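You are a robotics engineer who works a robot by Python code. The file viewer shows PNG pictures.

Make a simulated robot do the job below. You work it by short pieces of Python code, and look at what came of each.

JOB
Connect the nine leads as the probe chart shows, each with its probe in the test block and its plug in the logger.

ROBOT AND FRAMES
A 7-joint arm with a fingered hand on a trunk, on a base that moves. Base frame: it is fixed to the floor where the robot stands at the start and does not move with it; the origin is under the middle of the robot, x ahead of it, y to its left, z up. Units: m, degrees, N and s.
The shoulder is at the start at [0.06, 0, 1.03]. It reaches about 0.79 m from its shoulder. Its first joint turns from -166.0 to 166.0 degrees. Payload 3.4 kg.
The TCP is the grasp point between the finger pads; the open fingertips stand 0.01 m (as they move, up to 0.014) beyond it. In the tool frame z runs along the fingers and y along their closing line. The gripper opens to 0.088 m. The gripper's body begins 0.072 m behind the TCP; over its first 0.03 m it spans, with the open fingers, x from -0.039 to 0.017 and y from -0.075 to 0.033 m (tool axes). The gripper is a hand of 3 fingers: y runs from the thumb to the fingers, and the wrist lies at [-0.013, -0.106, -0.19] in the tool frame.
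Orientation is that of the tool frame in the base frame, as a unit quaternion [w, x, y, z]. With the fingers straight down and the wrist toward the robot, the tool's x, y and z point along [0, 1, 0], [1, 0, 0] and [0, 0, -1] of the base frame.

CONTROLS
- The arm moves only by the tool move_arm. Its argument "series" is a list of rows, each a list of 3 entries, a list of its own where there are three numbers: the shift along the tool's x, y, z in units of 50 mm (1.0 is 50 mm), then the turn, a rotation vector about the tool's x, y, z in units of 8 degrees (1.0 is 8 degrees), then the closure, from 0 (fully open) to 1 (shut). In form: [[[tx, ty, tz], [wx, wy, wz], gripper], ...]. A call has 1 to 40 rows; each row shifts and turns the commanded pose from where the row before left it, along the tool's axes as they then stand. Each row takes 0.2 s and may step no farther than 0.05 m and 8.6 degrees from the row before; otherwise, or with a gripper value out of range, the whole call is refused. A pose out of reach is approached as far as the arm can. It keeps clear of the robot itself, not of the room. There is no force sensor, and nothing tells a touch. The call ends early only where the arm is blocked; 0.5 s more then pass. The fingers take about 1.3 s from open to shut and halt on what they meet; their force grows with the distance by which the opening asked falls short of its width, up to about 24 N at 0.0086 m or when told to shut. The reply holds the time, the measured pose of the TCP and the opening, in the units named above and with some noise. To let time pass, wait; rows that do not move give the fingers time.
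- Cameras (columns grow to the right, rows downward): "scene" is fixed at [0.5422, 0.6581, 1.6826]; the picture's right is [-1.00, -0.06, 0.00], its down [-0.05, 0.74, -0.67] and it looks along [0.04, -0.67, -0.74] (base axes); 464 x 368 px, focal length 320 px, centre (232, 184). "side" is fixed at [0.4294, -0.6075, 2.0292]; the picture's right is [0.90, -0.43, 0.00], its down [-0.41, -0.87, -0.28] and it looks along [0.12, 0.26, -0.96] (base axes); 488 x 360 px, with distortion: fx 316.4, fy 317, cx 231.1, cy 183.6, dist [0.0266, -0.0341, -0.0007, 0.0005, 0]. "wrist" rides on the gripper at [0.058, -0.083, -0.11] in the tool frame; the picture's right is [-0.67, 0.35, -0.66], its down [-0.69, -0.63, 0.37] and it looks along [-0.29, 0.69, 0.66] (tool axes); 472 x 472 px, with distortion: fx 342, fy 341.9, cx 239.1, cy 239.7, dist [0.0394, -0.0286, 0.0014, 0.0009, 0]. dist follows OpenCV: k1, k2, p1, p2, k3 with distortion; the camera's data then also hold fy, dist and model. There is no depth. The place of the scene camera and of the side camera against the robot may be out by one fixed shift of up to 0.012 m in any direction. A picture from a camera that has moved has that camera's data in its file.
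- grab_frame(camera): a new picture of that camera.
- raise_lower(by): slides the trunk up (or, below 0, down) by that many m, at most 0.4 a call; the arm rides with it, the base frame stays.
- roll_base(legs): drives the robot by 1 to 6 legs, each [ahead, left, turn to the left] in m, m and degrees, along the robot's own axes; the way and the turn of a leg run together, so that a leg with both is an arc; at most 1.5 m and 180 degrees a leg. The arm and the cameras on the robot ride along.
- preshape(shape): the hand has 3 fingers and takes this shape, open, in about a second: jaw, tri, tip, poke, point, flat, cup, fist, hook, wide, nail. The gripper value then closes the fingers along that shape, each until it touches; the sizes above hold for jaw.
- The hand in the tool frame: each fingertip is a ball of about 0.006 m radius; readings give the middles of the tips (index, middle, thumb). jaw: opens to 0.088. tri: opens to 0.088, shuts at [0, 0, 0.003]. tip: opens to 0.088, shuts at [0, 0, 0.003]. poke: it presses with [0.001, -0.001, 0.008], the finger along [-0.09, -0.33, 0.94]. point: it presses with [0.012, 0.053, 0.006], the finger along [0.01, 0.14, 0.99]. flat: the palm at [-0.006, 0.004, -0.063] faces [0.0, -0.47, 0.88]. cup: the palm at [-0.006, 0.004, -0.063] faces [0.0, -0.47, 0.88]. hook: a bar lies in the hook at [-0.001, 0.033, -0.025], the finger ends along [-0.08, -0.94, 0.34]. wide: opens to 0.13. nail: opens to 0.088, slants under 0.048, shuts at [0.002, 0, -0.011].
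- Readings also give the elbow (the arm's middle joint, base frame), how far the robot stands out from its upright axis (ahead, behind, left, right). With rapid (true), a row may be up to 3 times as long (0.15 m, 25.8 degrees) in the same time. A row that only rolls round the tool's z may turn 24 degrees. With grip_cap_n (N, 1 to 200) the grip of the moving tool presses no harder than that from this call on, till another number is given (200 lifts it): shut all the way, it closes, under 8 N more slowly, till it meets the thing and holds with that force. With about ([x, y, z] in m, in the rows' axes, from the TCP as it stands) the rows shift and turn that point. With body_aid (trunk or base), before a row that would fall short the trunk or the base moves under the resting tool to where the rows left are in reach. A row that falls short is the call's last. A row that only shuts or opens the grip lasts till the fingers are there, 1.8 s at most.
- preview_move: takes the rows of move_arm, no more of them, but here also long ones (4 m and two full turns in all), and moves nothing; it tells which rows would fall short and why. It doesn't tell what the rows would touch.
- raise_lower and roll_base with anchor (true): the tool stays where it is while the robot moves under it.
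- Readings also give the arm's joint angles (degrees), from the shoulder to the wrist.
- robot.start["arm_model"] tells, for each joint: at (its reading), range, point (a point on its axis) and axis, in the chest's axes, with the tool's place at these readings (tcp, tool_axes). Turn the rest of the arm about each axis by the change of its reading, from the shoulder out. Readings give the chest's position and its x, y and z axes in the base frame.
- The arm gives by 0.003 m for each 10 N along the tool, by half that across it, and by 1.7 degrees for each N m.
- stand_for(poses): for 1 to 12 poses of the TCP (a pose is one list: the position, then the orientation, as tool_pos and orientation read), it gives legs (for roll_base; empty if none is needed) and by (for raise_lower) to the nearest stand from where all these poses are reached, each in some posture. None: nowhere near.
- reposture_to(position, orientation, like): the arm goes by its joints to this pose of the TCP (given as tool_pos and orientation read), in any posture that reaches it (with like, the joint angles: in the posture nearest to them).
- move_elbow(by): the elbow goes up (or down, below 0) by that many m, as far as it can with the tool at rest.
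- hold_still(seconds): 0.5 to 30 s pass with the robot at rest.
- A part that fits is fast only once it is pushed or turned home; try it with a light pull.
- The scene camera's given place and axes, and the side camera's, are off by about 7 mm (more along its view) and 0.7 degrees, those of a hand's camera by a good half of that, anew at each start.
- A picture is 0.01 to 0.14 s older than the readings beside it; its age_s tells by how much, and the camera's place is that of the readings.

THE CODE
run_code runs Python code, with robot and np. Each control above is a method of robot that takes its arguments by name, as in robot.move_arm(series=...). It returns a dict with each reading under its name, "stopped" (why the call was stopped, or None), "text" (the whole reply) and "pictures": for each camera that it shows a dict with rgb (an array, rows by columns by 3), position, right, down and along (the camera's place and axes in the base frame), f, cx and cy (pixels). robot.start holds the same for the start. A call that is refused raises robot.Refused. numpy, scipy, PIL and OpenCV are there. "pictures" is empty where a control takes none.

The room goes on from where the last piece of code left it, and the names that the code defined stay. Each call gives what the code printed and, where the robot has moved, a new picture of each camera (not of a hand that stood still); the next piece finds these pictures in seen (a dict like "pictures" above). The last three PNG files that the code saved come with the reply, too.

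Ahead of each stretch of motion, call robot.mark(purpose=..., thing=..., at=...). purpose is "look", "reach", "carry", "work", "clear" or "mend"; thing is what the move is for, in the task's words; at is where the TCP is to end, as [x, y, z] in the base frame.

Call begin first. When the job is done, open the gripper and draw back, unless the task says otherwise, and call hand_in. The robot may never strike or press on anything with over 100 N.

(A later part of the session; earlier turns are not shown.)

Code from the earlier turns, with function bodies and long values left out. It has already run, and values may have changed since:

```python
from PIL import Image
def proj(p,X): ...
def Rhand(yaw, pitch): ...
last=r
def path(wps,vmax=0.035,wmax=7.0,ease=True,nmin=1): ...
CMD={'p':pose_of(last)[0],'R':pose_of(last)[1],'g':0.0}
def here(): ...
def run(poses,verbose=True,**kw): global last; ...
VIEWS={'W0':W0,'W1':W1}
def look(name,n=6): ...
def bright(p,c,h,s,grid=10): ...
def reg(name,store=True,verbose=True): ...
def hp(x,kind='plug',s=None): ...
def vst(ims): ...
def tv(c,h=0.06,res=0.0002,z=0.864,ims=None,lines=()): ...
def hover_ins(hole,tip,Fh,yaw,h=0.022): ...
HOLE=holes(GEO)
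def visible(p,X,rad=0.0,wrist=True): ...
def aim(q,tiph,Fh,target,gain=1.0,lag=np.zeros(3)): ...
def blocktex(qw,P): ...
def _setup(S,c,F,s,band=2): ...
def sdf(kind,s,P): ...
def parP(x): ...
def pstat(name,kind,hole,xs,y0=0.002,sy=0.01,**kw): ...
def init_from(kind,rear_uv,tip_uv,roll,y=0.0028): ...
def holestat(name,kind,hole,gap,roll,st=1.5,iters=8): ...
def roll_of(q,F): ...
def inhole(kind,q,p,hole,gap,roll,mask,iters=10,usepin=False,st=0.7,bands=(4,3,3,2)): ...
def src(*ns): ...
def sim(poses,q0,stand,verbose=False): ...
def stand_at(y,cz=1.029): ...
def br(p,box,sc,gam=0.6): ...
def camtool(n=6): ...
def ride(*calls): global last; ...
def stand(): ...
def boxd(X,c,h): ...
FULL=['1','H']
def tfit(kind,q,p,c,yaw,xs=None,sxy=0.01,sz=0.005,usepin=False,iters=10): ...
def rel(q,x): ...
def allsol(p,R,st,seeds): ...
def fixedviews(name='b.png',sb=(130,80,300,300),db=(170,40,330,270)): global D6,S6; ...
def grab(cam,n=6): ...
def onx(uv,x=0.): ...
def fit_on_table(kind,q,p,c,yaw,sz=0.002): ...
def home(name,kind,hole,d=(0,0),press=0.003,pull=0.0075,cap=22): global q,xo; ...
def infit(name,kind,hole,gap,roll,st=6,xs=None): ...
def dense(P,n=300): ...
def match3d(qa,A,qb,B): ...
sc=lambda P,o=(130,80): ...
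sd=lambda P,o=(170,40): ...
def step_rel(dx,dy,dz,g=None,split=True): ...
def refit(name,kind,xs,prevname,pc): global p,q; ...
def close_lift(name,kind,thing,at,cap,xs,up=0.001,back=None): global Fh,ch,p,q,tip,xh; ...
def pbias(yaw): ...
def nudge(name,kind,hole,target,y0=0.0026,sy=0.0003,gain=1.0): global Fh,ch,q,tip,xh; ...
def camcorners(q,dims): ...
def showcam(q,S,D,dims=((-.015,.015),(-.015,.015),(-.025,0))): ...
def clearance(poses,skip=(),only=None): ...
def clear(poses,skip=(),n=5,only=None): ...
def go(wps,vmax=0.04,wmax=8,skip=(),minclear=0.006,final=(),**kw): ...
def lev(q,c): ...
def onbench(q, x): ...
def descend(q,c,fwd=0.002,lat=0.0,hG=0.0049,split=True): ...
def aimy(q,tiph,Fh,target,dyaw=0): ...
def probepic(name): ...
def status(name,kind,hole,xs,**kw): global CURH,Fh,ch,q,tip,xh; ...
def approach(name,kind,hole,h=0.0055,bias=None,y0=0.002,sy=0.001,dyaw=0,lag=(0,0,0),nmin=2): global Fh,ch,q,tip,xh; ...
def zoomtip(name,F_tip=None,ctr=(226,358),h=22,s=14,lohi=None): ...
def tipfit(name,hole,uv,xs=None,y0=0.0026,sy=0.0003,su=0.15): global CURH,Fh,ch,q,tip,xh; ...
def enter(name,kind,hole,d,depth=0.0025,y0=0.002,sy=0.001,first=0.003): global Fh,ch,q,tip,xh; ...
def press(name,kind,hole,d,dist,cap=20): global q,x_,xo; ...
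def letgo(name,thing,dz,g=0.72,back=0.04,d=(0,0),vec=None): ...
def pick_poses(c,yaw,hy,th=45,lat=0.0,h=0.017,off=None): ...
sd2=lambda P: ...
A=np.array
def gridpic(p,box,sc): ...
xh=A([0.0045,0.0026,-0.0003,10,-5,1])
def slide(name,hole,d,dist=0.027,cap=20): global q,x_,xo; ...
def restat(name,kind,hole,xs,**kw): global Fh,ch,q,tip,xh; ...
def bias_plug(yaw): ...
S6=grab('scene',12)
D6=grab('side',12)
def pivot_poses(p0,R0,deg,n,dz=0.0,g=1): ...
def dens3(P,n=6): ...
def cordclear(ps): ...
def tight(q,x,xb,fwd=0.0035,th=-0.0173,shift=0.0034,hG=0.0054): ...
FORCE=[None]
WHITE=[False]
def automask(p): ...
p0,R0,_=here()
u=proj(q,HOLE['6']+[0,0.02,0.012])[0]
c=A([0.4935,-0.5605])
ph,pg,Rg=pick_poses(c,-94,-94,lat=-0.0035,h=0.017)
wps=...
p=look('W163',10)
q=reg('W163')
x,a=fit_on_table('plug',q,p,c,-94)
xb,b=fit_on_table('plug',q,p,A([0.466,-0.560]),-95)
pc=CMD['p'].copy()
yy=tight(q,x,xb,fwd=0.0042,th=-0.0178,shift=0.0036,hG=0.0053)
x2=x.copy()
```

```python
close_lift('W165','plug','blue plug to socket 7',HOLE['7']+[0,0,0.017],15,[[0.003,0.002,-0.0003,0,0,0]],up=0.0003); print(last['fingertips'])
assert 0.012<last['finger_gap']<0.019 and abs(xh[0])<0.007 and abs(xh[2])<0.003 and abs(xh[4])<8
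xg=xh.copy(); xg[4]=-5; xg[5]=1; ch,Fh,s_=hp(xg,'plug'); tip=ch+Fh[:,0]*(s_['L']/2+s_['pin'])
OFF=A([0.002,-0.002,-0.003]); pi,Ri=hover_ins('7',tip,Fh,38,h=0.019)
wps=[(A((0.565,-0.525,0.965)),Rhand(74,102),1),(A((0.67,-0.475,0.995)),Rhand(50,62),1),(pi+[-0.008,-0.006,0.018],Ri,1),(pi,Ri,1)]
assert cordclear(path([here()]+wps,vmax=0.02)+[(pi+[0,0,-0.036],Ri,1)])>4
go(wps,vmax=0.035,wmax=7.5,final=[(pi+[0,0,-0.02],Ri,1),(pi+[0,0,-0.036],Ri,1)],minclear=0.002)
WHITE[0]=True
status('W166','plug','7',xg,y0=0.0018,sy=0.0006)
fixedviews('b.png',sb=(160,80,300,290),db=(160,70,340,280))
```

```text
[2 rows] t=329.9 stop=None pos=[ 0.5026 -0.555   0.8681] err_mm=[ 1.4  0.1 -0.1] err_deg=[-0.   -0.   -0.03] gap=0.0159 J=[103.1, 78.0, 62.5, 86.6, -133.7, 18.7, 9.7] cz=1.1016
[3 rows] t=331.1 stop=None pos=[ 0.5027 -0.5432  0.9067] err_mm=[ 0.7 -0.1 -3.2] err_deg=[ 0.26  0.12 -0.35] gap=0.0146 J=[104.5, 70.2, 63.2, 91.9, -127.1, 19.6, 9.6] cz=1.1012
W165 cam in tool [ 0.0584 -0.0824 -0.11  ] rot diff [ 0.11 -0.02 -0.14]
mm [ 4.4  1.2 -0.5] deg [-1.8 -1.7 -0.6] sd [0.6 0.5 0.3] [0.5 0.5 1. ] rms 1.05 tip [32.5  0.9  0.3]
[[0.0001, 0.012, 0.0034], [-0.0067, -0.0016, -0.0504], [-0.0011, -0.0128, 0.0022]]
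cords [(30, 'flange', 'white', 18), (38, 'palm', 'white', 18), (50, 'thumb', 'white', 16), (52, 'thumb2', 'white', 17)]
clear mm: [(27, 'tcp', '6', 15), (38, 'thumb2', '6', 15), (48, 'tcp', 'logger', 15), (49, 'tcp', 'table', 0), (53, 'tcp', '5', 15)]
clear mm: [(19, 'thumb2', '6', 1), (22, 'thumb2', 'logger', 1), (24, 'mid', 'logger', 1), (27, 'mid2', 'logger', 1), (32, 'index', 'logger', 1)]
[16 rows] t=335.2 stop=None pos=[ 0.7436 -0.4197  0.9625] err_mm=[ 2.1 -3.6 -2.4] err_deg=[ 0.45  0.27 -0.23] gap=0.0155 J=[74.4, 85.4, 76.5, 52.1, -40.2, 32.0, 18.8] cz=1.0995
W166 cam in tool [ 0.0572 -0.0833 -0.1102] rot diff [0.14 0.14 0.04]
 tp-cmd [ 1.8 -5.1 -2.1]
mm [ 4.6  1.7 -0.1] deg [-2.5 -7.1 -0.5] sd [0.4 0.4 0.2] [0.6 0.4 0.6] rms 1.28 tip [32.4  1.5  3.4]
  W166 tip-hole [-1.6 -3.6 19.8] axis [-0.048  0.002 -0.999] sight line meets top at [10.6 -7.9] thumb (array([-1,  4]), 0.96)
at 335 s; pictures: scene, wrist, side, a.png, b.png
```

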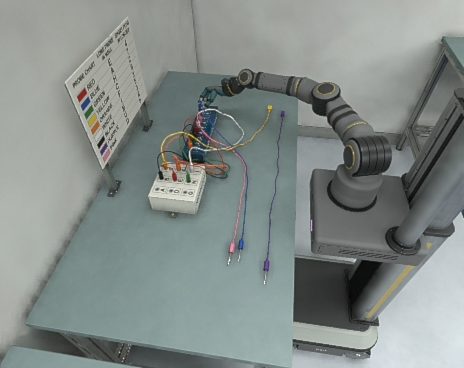

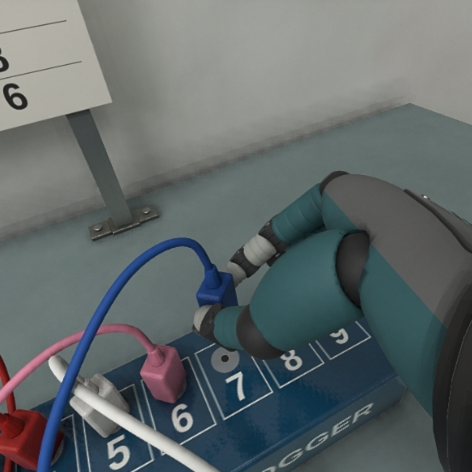

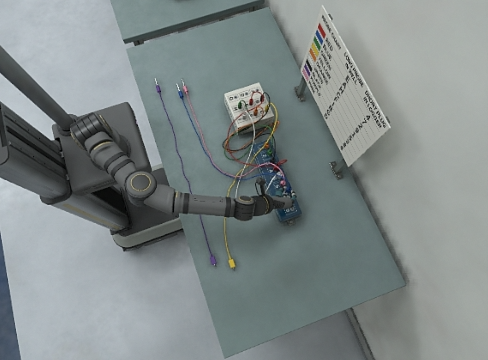

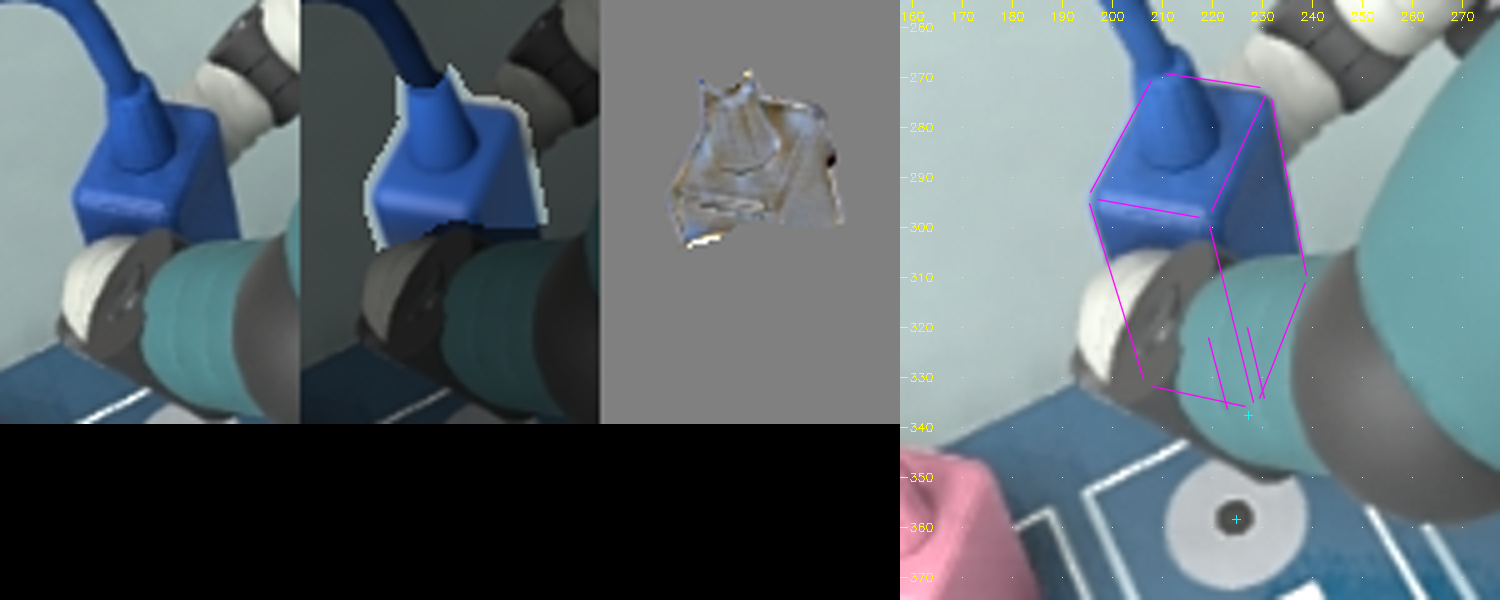

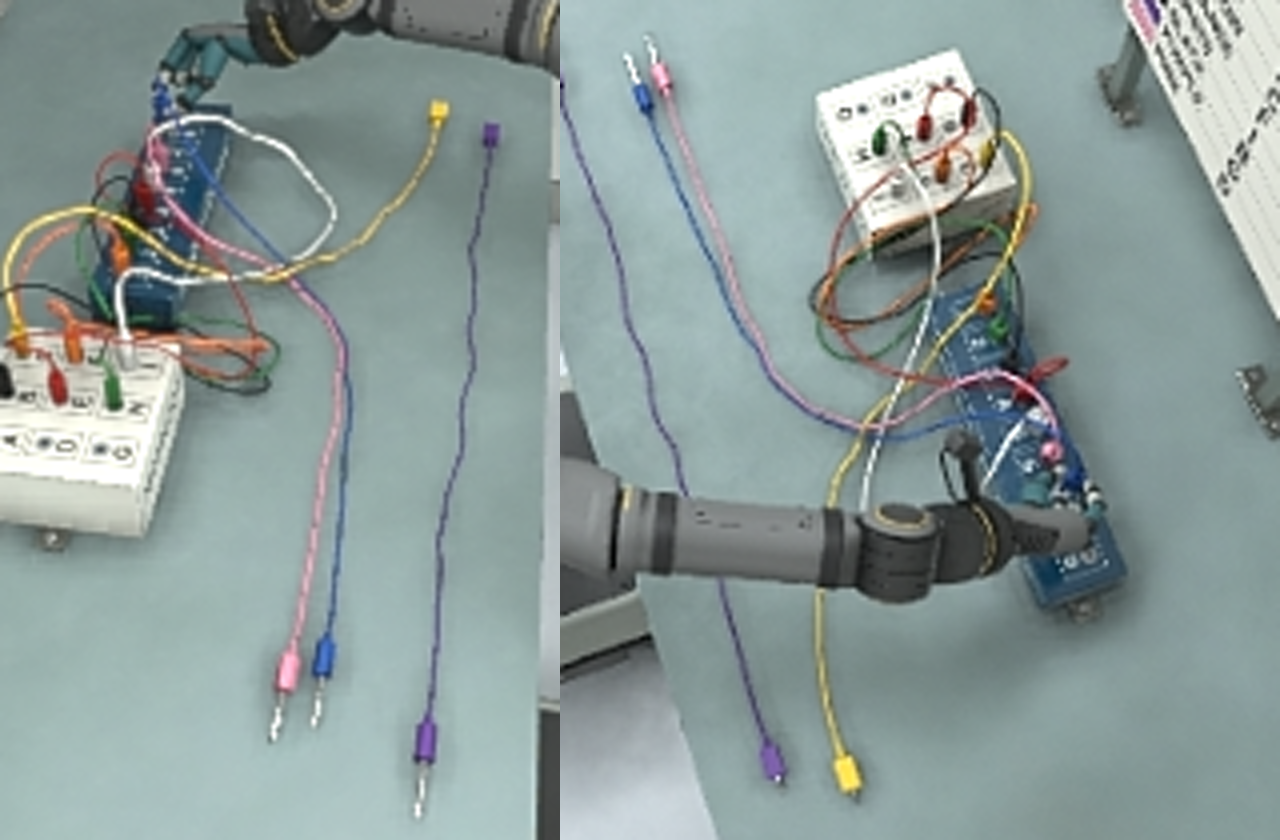

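```python
WHITE[0]=False
approach('W167','plug','7',h=0.005,bias=bias_plug(38),y0=0.0018,sy=0.0005,lag=(0,0,0))
```

```text
[2 rows] t=336.1 stop=None pos=[ 0.7434 -0.4148  0.9469] err_mm=[ 2.8 -2.7 -3.1] err_deg=[ 0.22  0.47 -0.14] gap=0.0155 J=[76.4, 88.3, 77.3, 55.4, -39.9, 28.0, 16.0] cz=1.0995
W167 cam in tool [ 0.057  -0.0831 -0.1105] rot diff [0.11 0.06 0.08]
 tp-cmd [ 2.3 -4.4 -3. ]
mm [ 4.5  1.6 -0.1] deg [-2.5 -7.1 -0.7] sd [0.4 0.3 0.2] [0.6 0.4 0.6] rms 1.25 tip [32.4  1.4  3.4]
  W167 tip-hole [-0.5  1.   4.1] axis [-0.005 -0.    -1.   ] sight line meets top at [2.3 0.1] thumb (array([-1,  4]), 0.96)
at 336 s; pictures: scene, wrist, side, a.png
```

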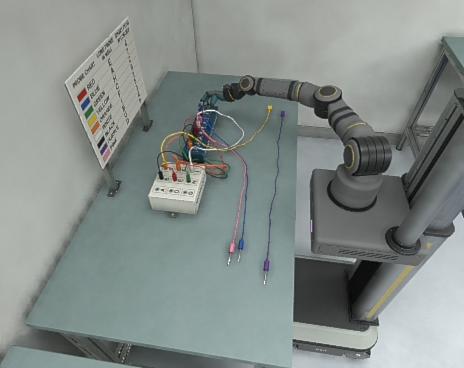

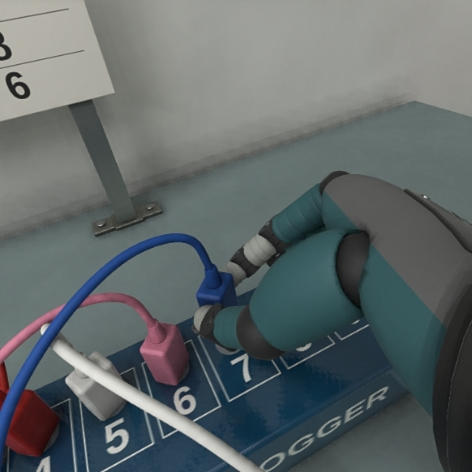

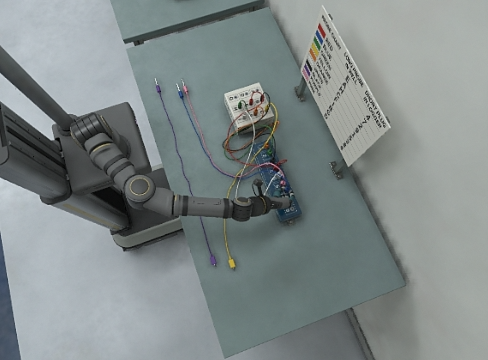

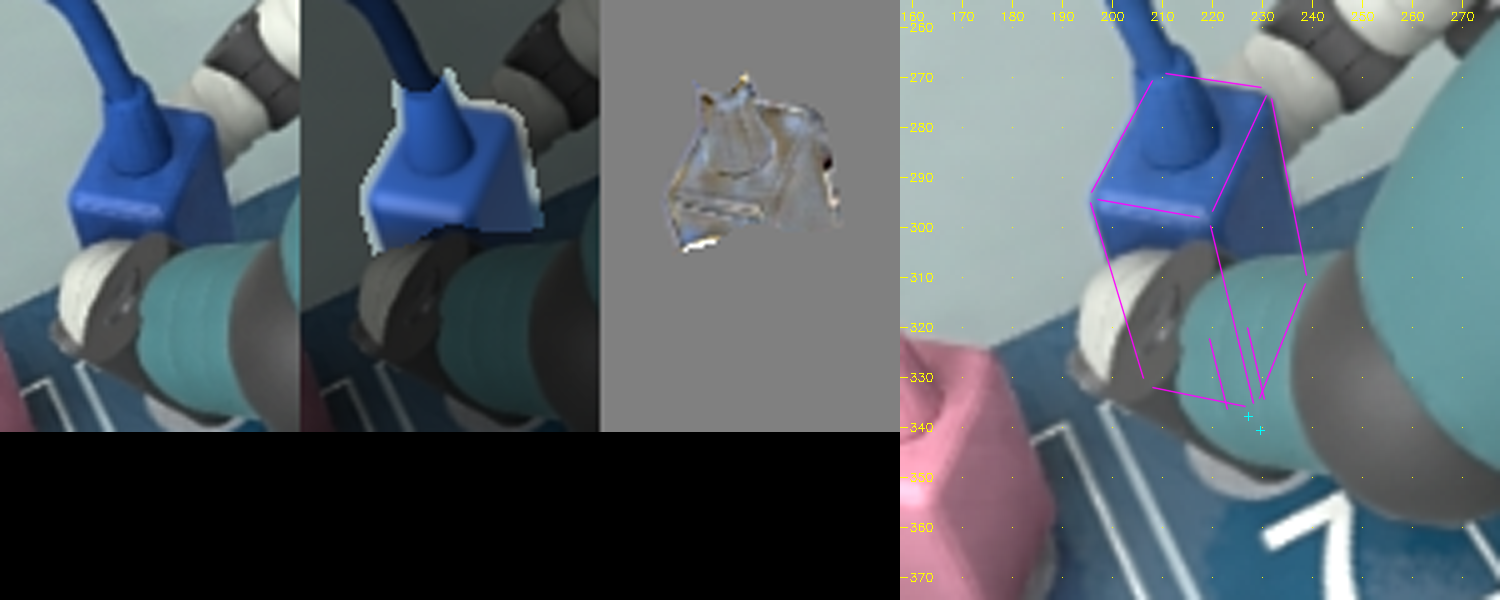

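```python
robot.mark(purpose='work',thing='blue plug into socket 7',at=list(CMD['p']+[0,0,-0.02]))
enter('W168','plug','7',(-0.0002,-0.0006),depth=0.004,y0=0.0018,sy=0.0005)
```

```text
[3 rows] t=337.3 stop=None pos=[ 0.7406 -0.4147  0.9402] err_mm=[ 0.2 -2.  -1.8] err_deg=[ 0.3   0.39 -0.26] gap=0.0156 J=[76.5, 89.1, 77.3, 55.5, -39.9, 27.5, 15.2] cz=1.0995
W168 cam in tool [ 0.0585 -0.0816 -0.1097] rot diff [-0.01  0.09 -0.05]
 tp-cmd [ 1.5 -3.7 -1.4]
mm [ 4.4  1.8 -0. ] deg [-2.6 -7.9  0.1] sd [0.4 0.3 0.2] [0.7 0.5 0.6] rms 1.31 tip [32.1  1.9  3.8]
  W168 tip-hole [-1.6  0.5 -2.2] axis [-0.009 -0.018 -1.   ] sight line meets top at [-3.1  1. ] thumb (array([-1,  4]), 0.95)
at 337 s; pictures: scene, wrist, side, a.png
```

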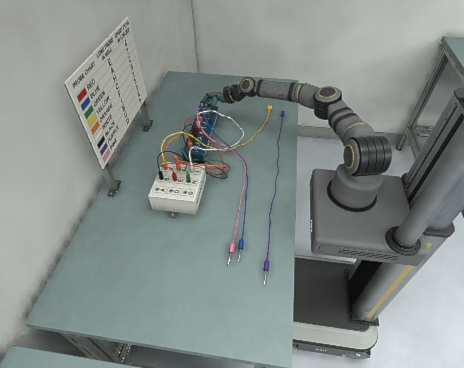

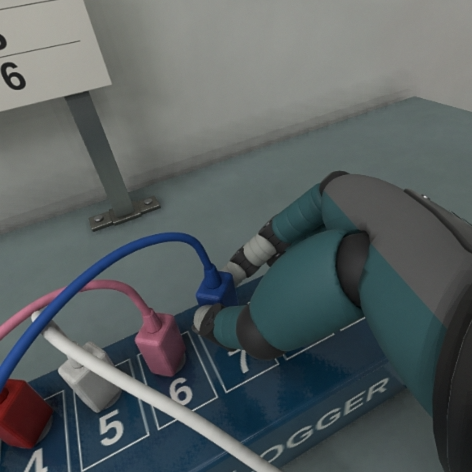

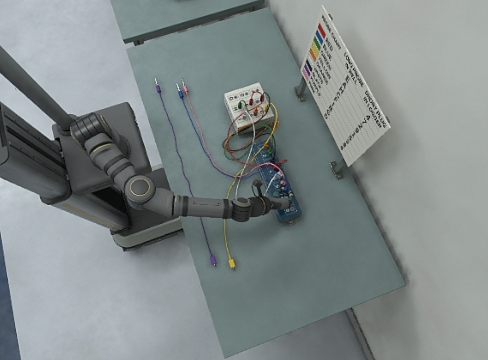

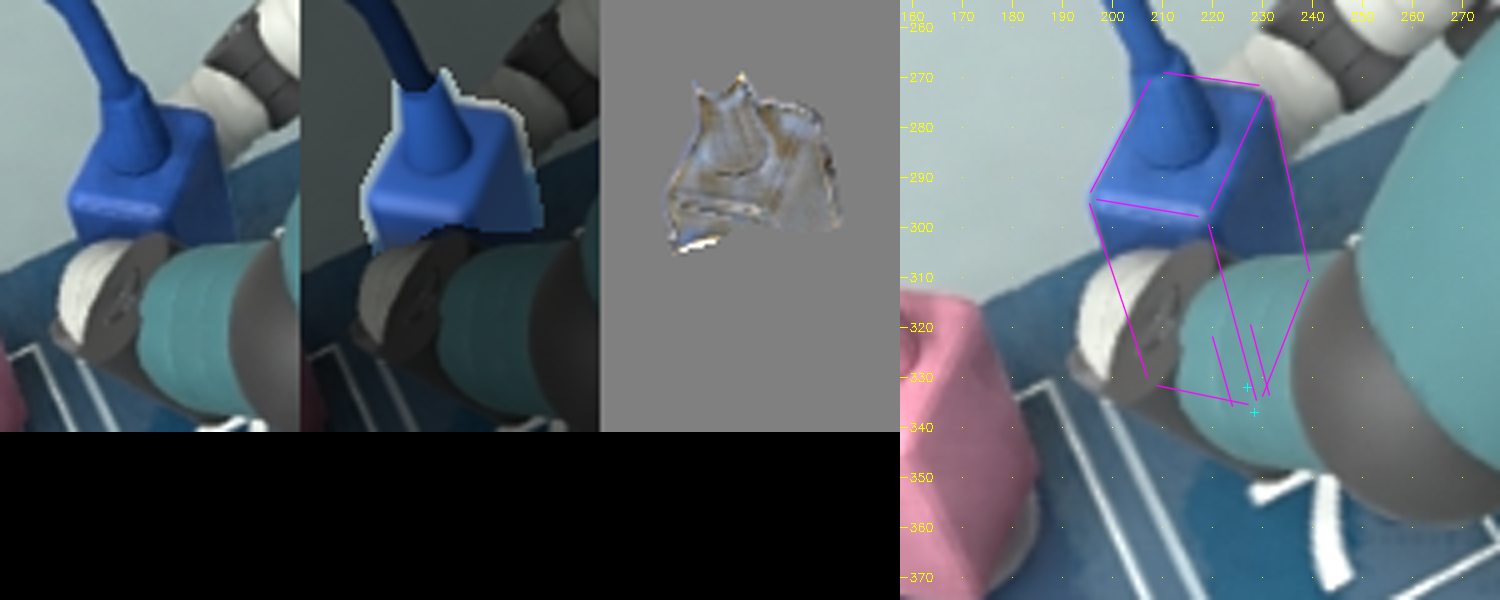

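```python
xo=A([0,0,0.003,roll_of(q,Fh),0,0.]); press('W169','plug','7',(0.0009,0.001),dist=0.0183,cap=24)
```

```text
[3 rows] t=338.4 stop=None pos=[ 0.7418 -0.4155  0.9256] err_mm=[ 0.5 -3.8  1.9] err_deg=[ 0.19  0.24 -0.47] gap=0.0144 J=[75.9, 91.3, 77.4, 54.2, -39.6, 26.6, 13.2] cz=1.0994
W169 cam in tool [ 0.0585 -0.0825 -0.11  ] rot diff [0.25 0.01 0.13]
 tp-cmd [ 1.1 -5.1  2.9]
  try 0.4 1.19  try 0.6 1.2
 in hole: lateral [-0.   0.1] gap mm 0.4 +- 0.3 roll,tilt [-143.8   -1.3    1.1] rms 1.19 centre in F0 [ 1.9  2.5 -1.1]
 thumb (array([-2, -3]), 0.95)
 free tilt: lat [-0.3 -0.1] gap 0.4 ang [-143.7   -1.3    1.5] sd [0.7 0.3 0.7] rms 1.2 centre off axis [0.2 0.4] in F0 [ 2.   2.6 -1.1]
at 338 s; pictures: scene, wrist, side, a.png
```

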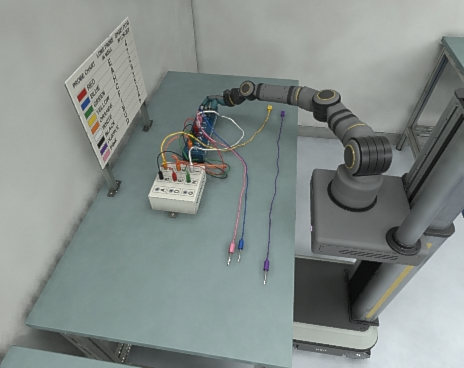

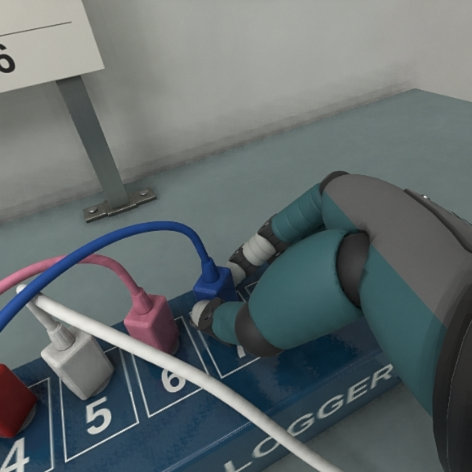

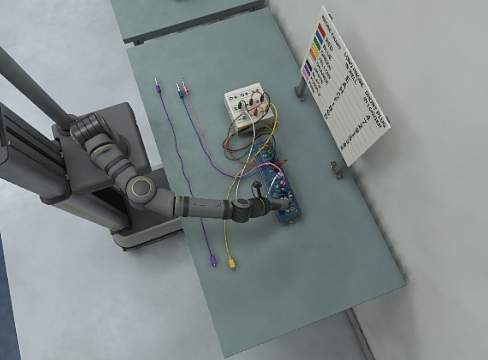

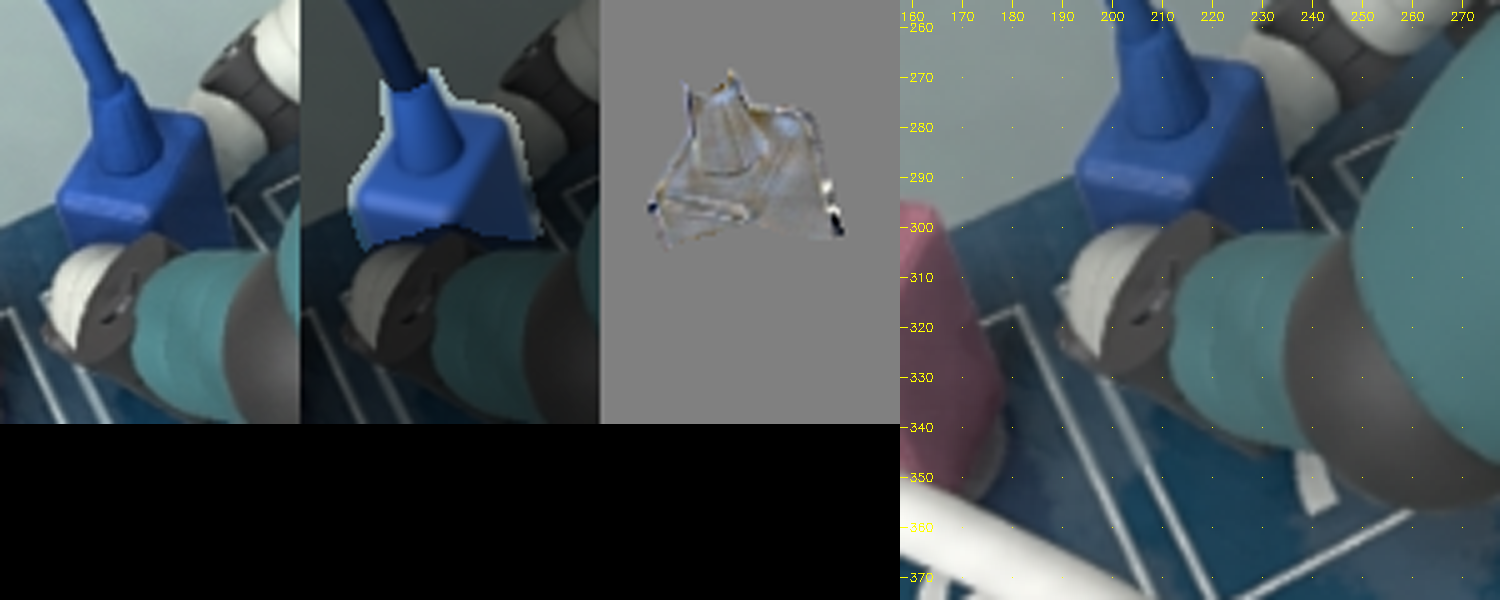

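```python
p0,R0,_=here(); run([(p0+[-0.0002,-0.0002,-0.0009],R0,1)])
q=letgo('W170','blue plug',0.0082,g=0.72,vec=(-0.026,-0.034,0.05),d=(-0.0003,-0.001)); FULL.append('7')
x_,c_,F_=infit('W170','plug','7',0.0,-143.8,st=1.0); infit('W170','plug','6',0.0,-136.6,st=1.0)
u=proj(q,HOLE['7']+[0,0.02,0.012])[0]; Image.fromarray(bright(VIEWS['W170'],u,90,6)).save('a.png')
S6=grab('scene',8); D6=grab('side',8)
Image.fromarray(tv((0.44,-0.54),h=0.08,res=0.0002,z=0.866,ims=(S6,D6))).save('c.png')
```

```text
[1 rows] t=338.9 stop=None pos=[ 0.7417 -0.4155  0.9253] err_mm=[ 0.6 -3.6  2.5] err_deg=[ 0.27  0.16 -0.58] gap=0.014 J=[75.9, 91.3, 77.4, 54.2, -39.6, 26.6, 13.2] cz=1.0994
[6 rows] t=341.4 stop=None pos=[ 0.7198 -0.4503  0.9794] err_mm=[ 5.  -3.4 -1.6] err_deg=[ 0.25  0.54 -0.28] gap=0.0261 J=[77.1, 86.7, 80.0, 48.5, -36.4, 36.0, 11.3] cz=1.1
W170 cam in tool [ 0.0574 -0.0839 -0.1108] rot diff [ 0.01 -0.    0.07]
W170 reg 7 feats {'6k1': 0.12, '6k2': 0.07, '6k3': 0.2, '7k2': 0.19, '7k3': 0.1, '8k2': 0.25, '8k3': 0.06} d [-0.  -0.  -0.5] [-0.01  0.   -0.  ] sd [0.3 0.1 0.4] tp-cmd [ 3.7 -3.3 -2. ]
 free tilt: lat [-0.4  0.2] gap 0.2 ang [-142.    -0.4    1.5] sd [0.9 0.3 0.6] rms 1.26 centre off axis [0.2 0.3] in F0 [ 58.7  -9.4 -33.8]
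 free tilt: lat [-0.6 -0. ] gap 0.8 ang [-136.8    0.1    0.3] sd [0.5 0.2 0.4] rms 1.38 centre off axis [-0.5 -0.1] in F0 [ 60.5 -32.9 -54.7]
at 341 s; pictures: scene, wrist, side, a.png, c.png
```

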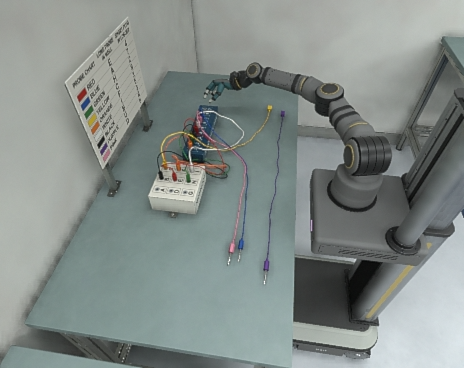

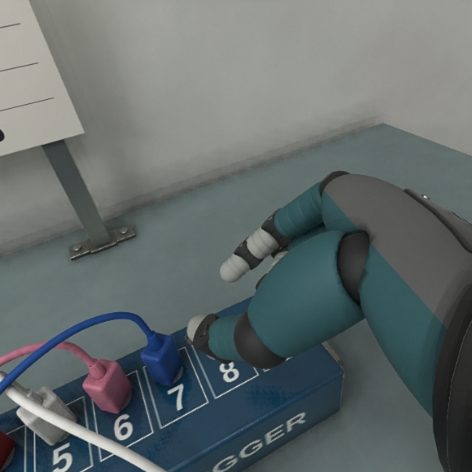

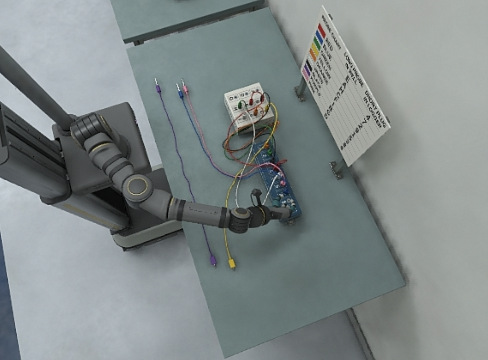

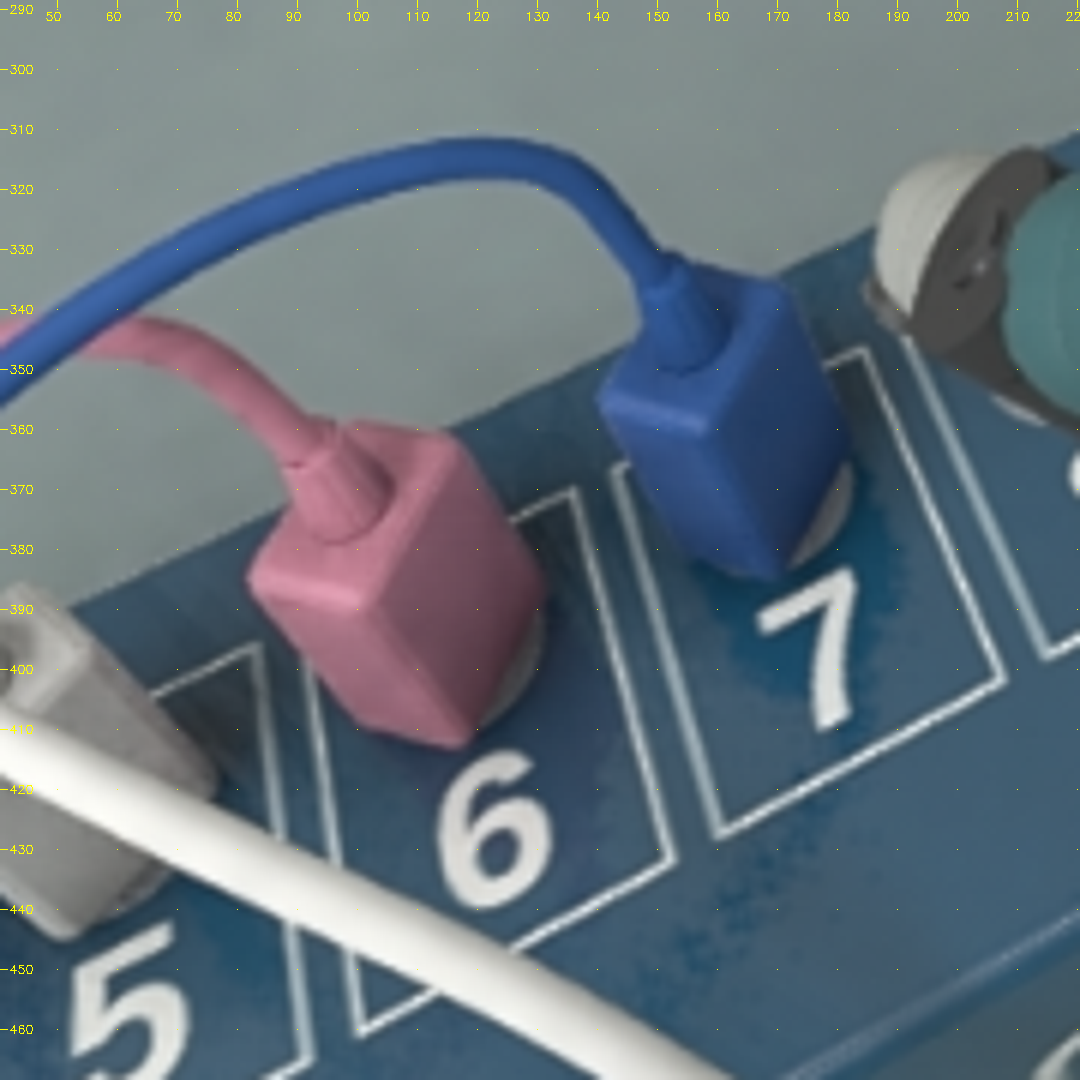

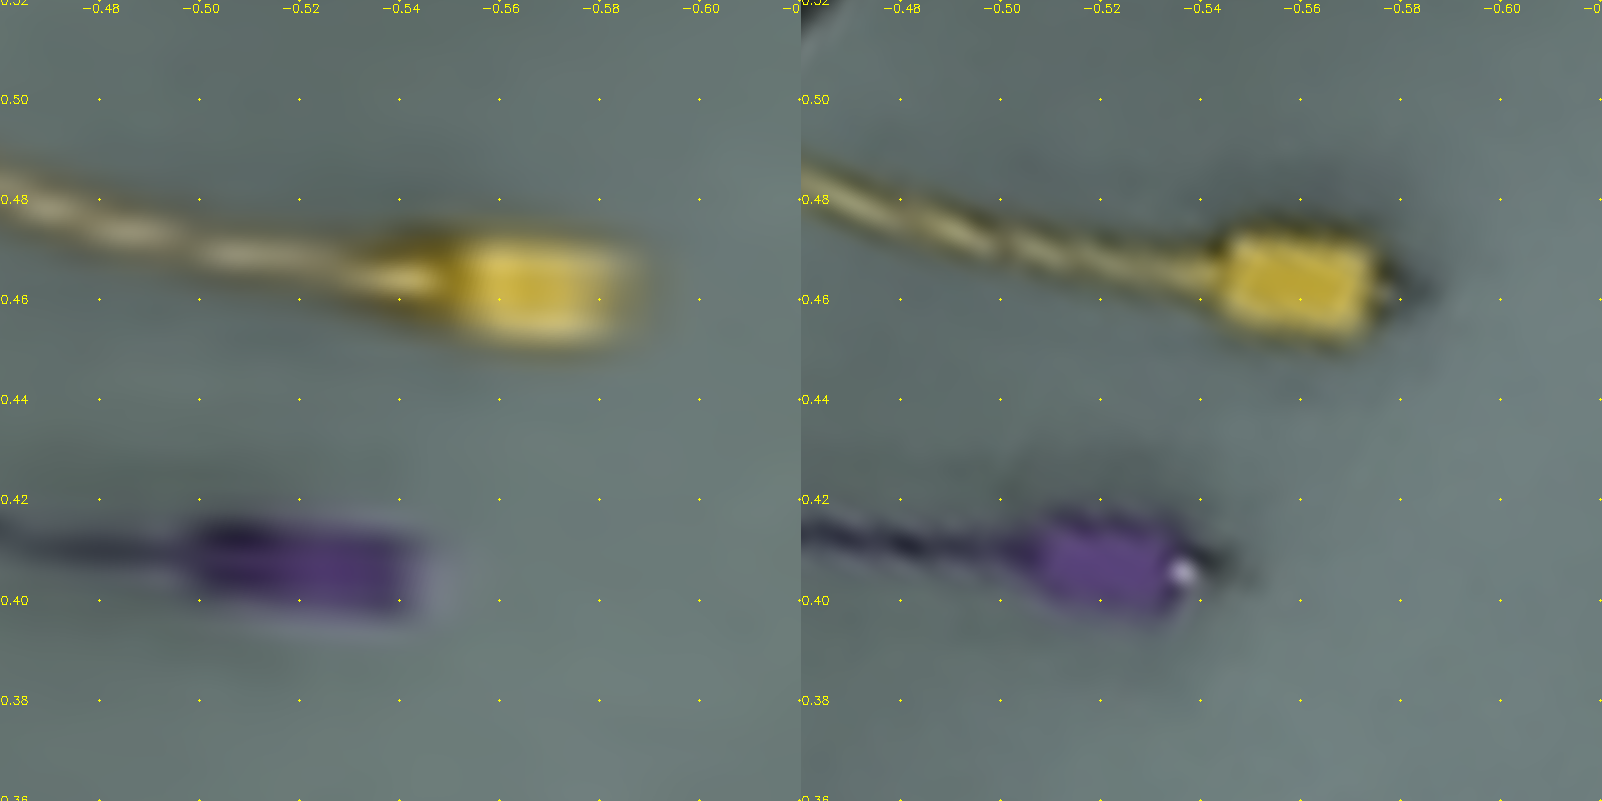

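```python
c=A([0.4072,-0.521]); OFF=A([0.0005,-0.0005,-0.002])
ph,pg,Rg=pick_poses(c,-95,-95,lat=0.0,h=0.017)
wps=[(A((0.645,-0.495,0.99)),Rhand(48,58),0.72),(A((0.50,-0.52,0.965)),Rhand(70,100),0.72),(ph+[0.008,0.006,0.026],Rg,0.72),(ph,Rg,0.72)]
ps=path([here()]+wps,vmax=0.04,wmax=8); _=sim(ps[::2]+[(pg,Rg,1)],last['joint angles'],stand(),True)
robot.mark(purpose='reach',thing='purple plug',at=list(pg))
assert cordclear(path([here()]+wps,vmax=0.02))>5
go(wps,final=[(pg,Rg,0.72)],minclear=0.001,grip_cap_n=15)
p=look('W171',10); q=reg('W171'); x,a=fit_on_table('plug',q,p,c,-95); print(lev(q,x)[0]*1000,last['fingertips'])
Image.fromarray(vst([a])).save('a.png')
```

```text
[ 0.703 -0.457  0.983] [ 79.  85.  80.  48. -37.  39.   9.] 0.0 [ 0.29 -0.26  1.12]
[ 0.656 -0.491  0.99 ] [ 74.  83.  79.  32. -40.  55.  -3.] 0.0 [ 0.31 -0.25  1.13]
[ 0.608 -0.505  0.988] [ 81.  78.  77.  42. -45.  55. -10.] 0.0 [ 0.28 -0.26  1.15]
[ 0.56  -0.515  0.98 ] [ 90.  74.  75.  56. -50.  51. -17.] 0.0 [ 0.23 -0.26  1.16]
[ 0.515 -0.52   0.969] [ 99.  69.  73.  70. -56.  45. -22.] 0.0 [ 0.2  -0.25  1.18]
[ 0.476 -0.518  0.957] [109.  63.  71.  87. -65.  33. -24.] 0.0 [ 0.16 -0.24  1.21]
[ 0.441 -0.511  0.939] [113.  52.  60. 102. -83.  12. -12.] 0.0 [ 0.15 -0.21  1.25]
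[ 0.412 -0.509  0.904] [ 127.   71.   69.  111. -137.   20.   10.] 0.0 [ 0.08 -0.21  1.17]
[ 0.407 -0.516  0.869] [ 126.   78.   67.  107. -143.   20.   10.] 0.0 [ 0.08 -0.22  1.14]
cords [(73, 'thumb', 'white', 0), (74, 'thumb2', 'white', 0), (86, 'palm', 'white', 0), (98, 'tcp', 'white', 0)]
clear mm: [(18, 'tcp', 'table', 15), (29, 'thumb2', 'table', 15), (37, 'index', 'table', 15), (42, 'thumb', 'table', 15), (48, 'mid2', 'table', 15)]
clear mm: [(12, 'thumb2', 'table', 0), (20, 'index', 'table', 0), (25, 'thumb', 'table', 0), (31, 'mid2', 'table', 0), (33, 'mid', 'table', 0)]
[16 rows] t=345.2 stop=None pos=[ 0.4083 -0.514   0.8851] err_mm=[ 1.  -0.6 -1. ] err_deg=[ 0.52  0.2  -0.18] gap=0.0263 J=[125.1, 72.3, 66.6, 108.4, -139.8, 19.0, 12.5] cz=1.1002
W171 cam in tool [ 0.0578 -0.082  -0.1101] rot diff [ 0.04  0.   -0.05]
W171 no features; tp-cmd [ 2.1 -0.7 -0.9]
edge [  0.4069  -0.5236   0.8649 -95.2494] 0.1 55  photo [  0.4062  -0.5221   0.8656 -96.197 ] sd [0.0003 0.0006 0.0003 0.2617] rms 1.09
[  6.1782  -2.4967 -17.5469] [[0.0003, 0.0183, 0.0027], [-0.008, -0.0022, -0.0402], [-0.0006, -0.0191, 0.003]]
at 345 s; pictures: scene, wrist, side, a.png
```

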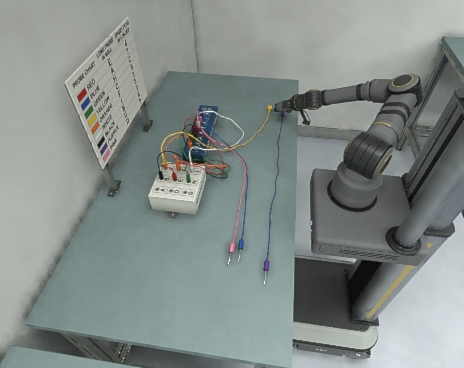

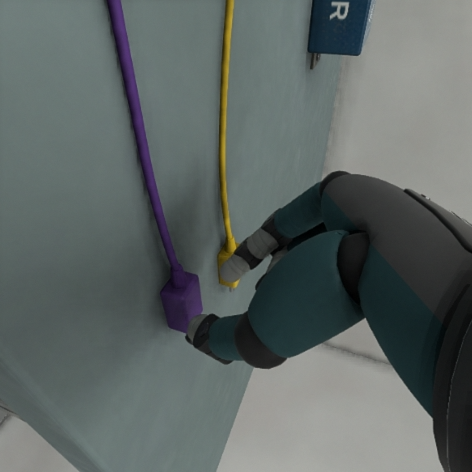

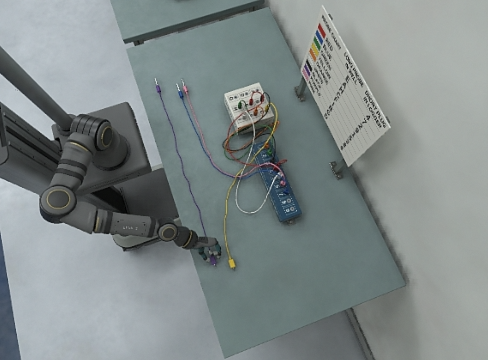

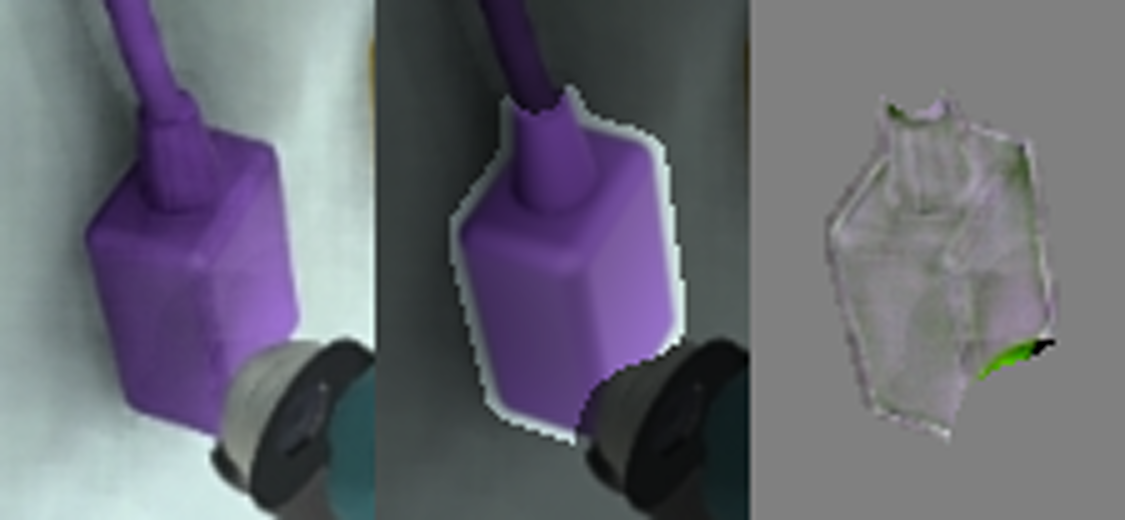

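```python
pc=CMD['p'].copy()
descend(q,x,fwd=0.0035,lat=-0.0006,hG=0.0052)
xs=refit('W172','plug',[x],'W171',pc)
```

```text
end relative to pinch [  6.2  -2.5 -17.5]
step [-2.1 -2.5  0. ] -18.8
clear mm: [(10, 'thumb2', 'table', 1), (19, 'index', 'table', 1)]
[2 rows] t=346.2 stop=None pos=[ 0.4064 -0.5144  0.8687] err_mm=[1.2 1.5 1.4] err_deg=[ 0.33  0.09 -0.04] gap=0.0266 J=[125.5, 76.2, 65.9, 107.4, -143.2, 19.3, 12.0] cz=1.1003
W172 cam in tool [ 0.0579 -0.0835 -0.1083] rot diff [0.04 0.01 0.1 ]
 lag change [-1.4  1.1  1.1]
photo [  0.4045  -0.5207   0.8655 -97.9444] sd [0.0008 0.0011 0.0004 1.0814] rms 0.93
centre in F0 [ 3.1 -0.9  0.1]
at 346 s; pictures: scene, wrist, side, a.png
```

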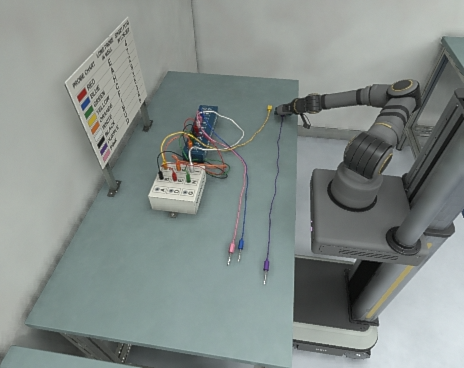

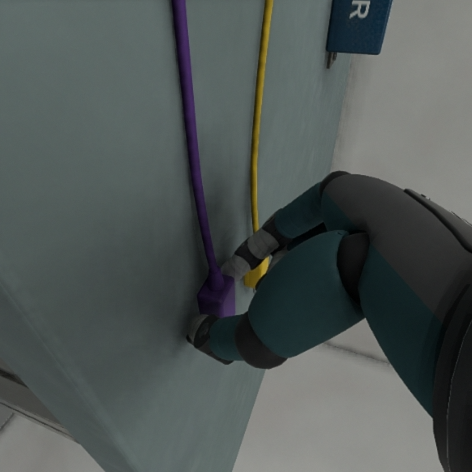

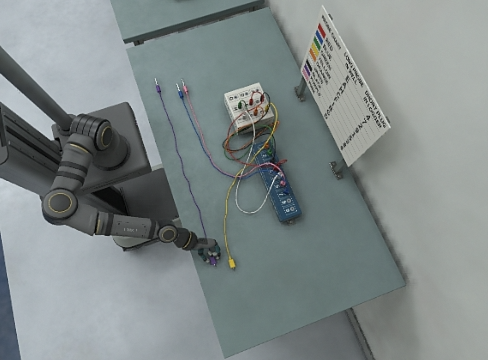

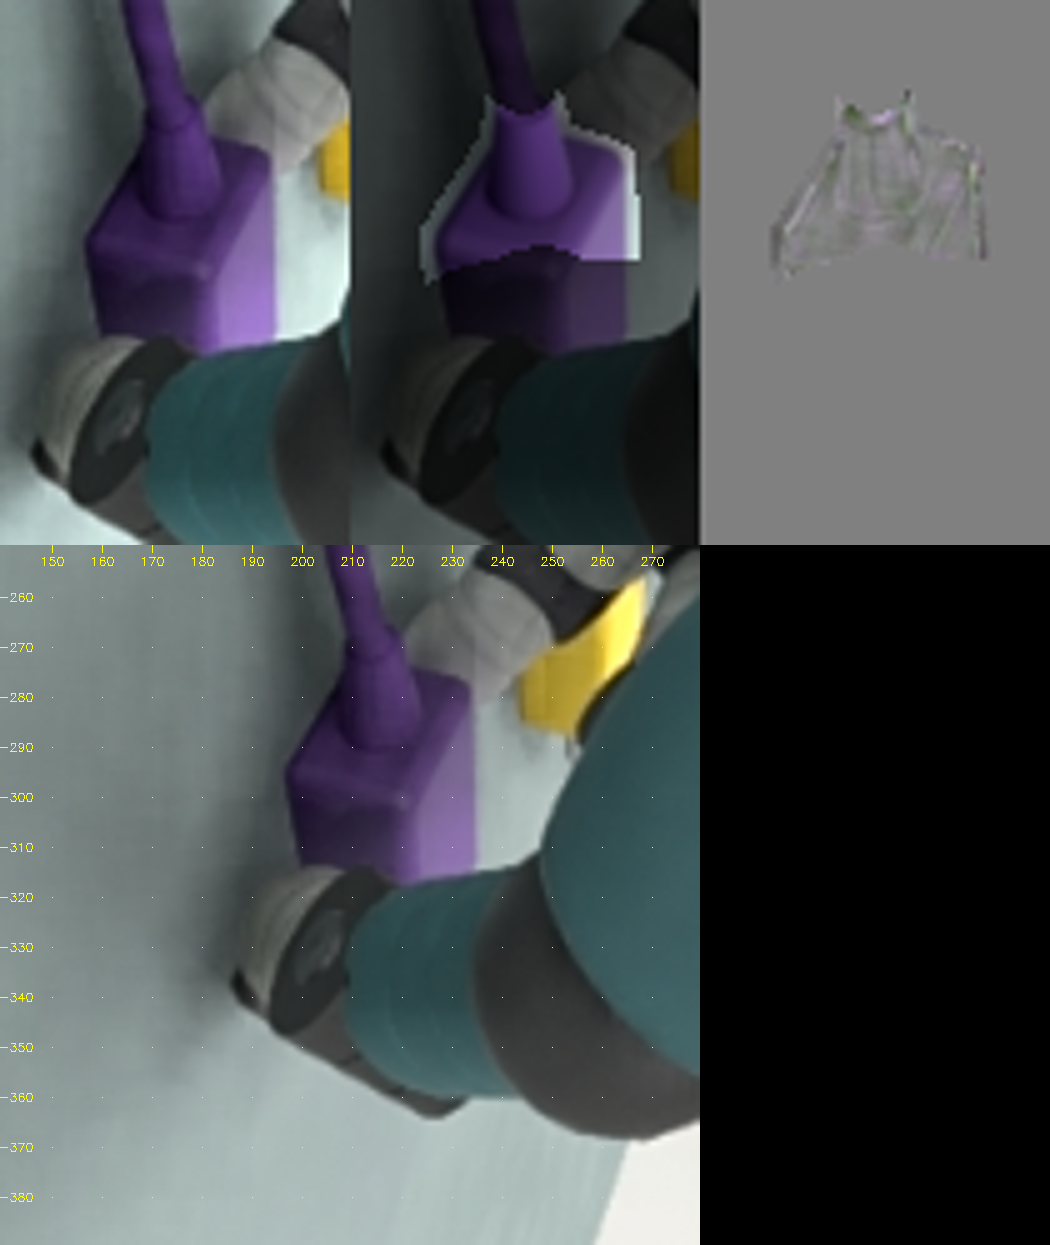

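```python
close_lift('W173','plug','purple plug to socket 8',HOLE['8']+[0,0,0.017],15,[[0.0035,0.002,-0.0003,0,0,0]],up=0.0005); print(last['fingertips'])
assert 0.012<last['finger_gap']<0.019 and abs(xh[0])<0.008 and abs(xh[2])<0.003 and abs(xh[4])<8
xg=xh.copy(); xg[4]=-6; xg[5]=0; ch,Fh,s_=hp(xg,'plug'); tip=ch+Fh[:,0]*(s_['L']/2+s_['pin'])
OFF=A([0.002,-0.004,-0.0025]); pi,Ri=hover_ins('8',tip,Fh,32,h=0.019)
wps=[(A((0.485,-0.505,0.97)),Rhand(72,102),1),(A((0.64,-0.485,1.01)),Rhand(46,60),1),(pi+[-0.01,-0.004,0.022],Ri,1),(pi,Ri,1)]
assert cordclear(path([here()]+wps,vmax=0.02)+[(pi+[0,0,-0.036],Ri,1)])>4
go(wps,vmax=0.035,wmax=7.5,final=[(pi+[0,0,-0.02],Ri,1),(pi+[0,0,-0.036],Ri,1)],minclear=0.002)
status('W174','plug','8',xg,y0=0.0018,sy=0.0006)
fixedviews('b.png',sb=(160,80,300,290),db=(160,70,340,280))
```

```text
[2 rows] t=347.4 stop=None pos=[ 0.4044 -0.5157  0.8705] err_mm=[-0.8  0.2  2.7] err_deg=[ 0.33  0.09 -0.04] gap=0.0174 J=[125.5, 76.1, 65.9, 107.2, -143.1, 19.2, 12.0] cz=1.1003
[3 rows] t=349.0 stop=None pos=[ 0.406  -0.5049  0.9092] err_mm=[-0.2 -1.  -0.1] err_deg=[ 0.52  0.2  -0.18] gap=0.0147 J=[127.2, 67.3, 68.4, 112.0, -136.1, 18.8, 12.8] cz=1.1002
W173 cam in tool [ 0.0596 -0.0813 -0.1104] rot diff [ 0.13 -0.05  0.03]
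mm [ 5.1  1.9 -1.5] deg [ 1.2 -0.6 -2.1] sd [0.6 0.5 0.3] [0.6 0.4 0.9] rms 1.12 tip [33.1  0.9 -1.2]
[[0.0011, 0.0125, 0.0026], [-0.0078, -0.0015, -0.0498], [0.0007, -0.0134, 0.0019]]
cords [(40, 'flange', 'white', 21), (53, 'palm', 'white', 21), (58, 'cam', 'white', 21), (66, 'arm', 'white', 21)]
clear mm: [(26, 'tcp', '7', 16), (36, 'thumb2', '7', 16), (48, 'tcp', 'logger', 16), (49, 'tcp', 'table', 0), (51, 'tcp', '6', 16)]
clear mm: [(17, 'thumb2', '7', 1), (21, 'thumb2', 'logger', 1), (24, 'mid', 'logger', 1), (27, 'mid2', 'logger', 1), (32, 'index', 'logger', 1)]
[17 rows] t=353.8 stop=None pos=[ 0.739  -0.4475  0.9638] err_mm=[ 2.  -2.  -1.1] err_deg=[-0.02  0.55 -0.08] gap=0.0143 J=[48.4, 64.3, 1.2, 51.6, -108.4, -35.3, 151.4] cz=1.0977
W174 cam in tool [ 0.0578 -0.0826 -0.1088] rot diff [0.11 0.02 0.11]
 tp-cmd [ 2.1 -2.4 -1.3]
mm [ 5.6  1.5 -1.5] deg [-1.3 -7.5 -2.8] sd [0.5 0.4 0.2] [0.7 0.5 0.6] rms 1.12 tip [33.4  0.2  2.2]
  W174 tip-hole [-1.6  2.7 19.7] axis [-0.054  0.025 -0.998] sight line meets top at [10.6 -2.9] thumb (array([-1,  2]), 0.96)
at 354 s; pictures: scene, wrist, side, a.png, b.png
```

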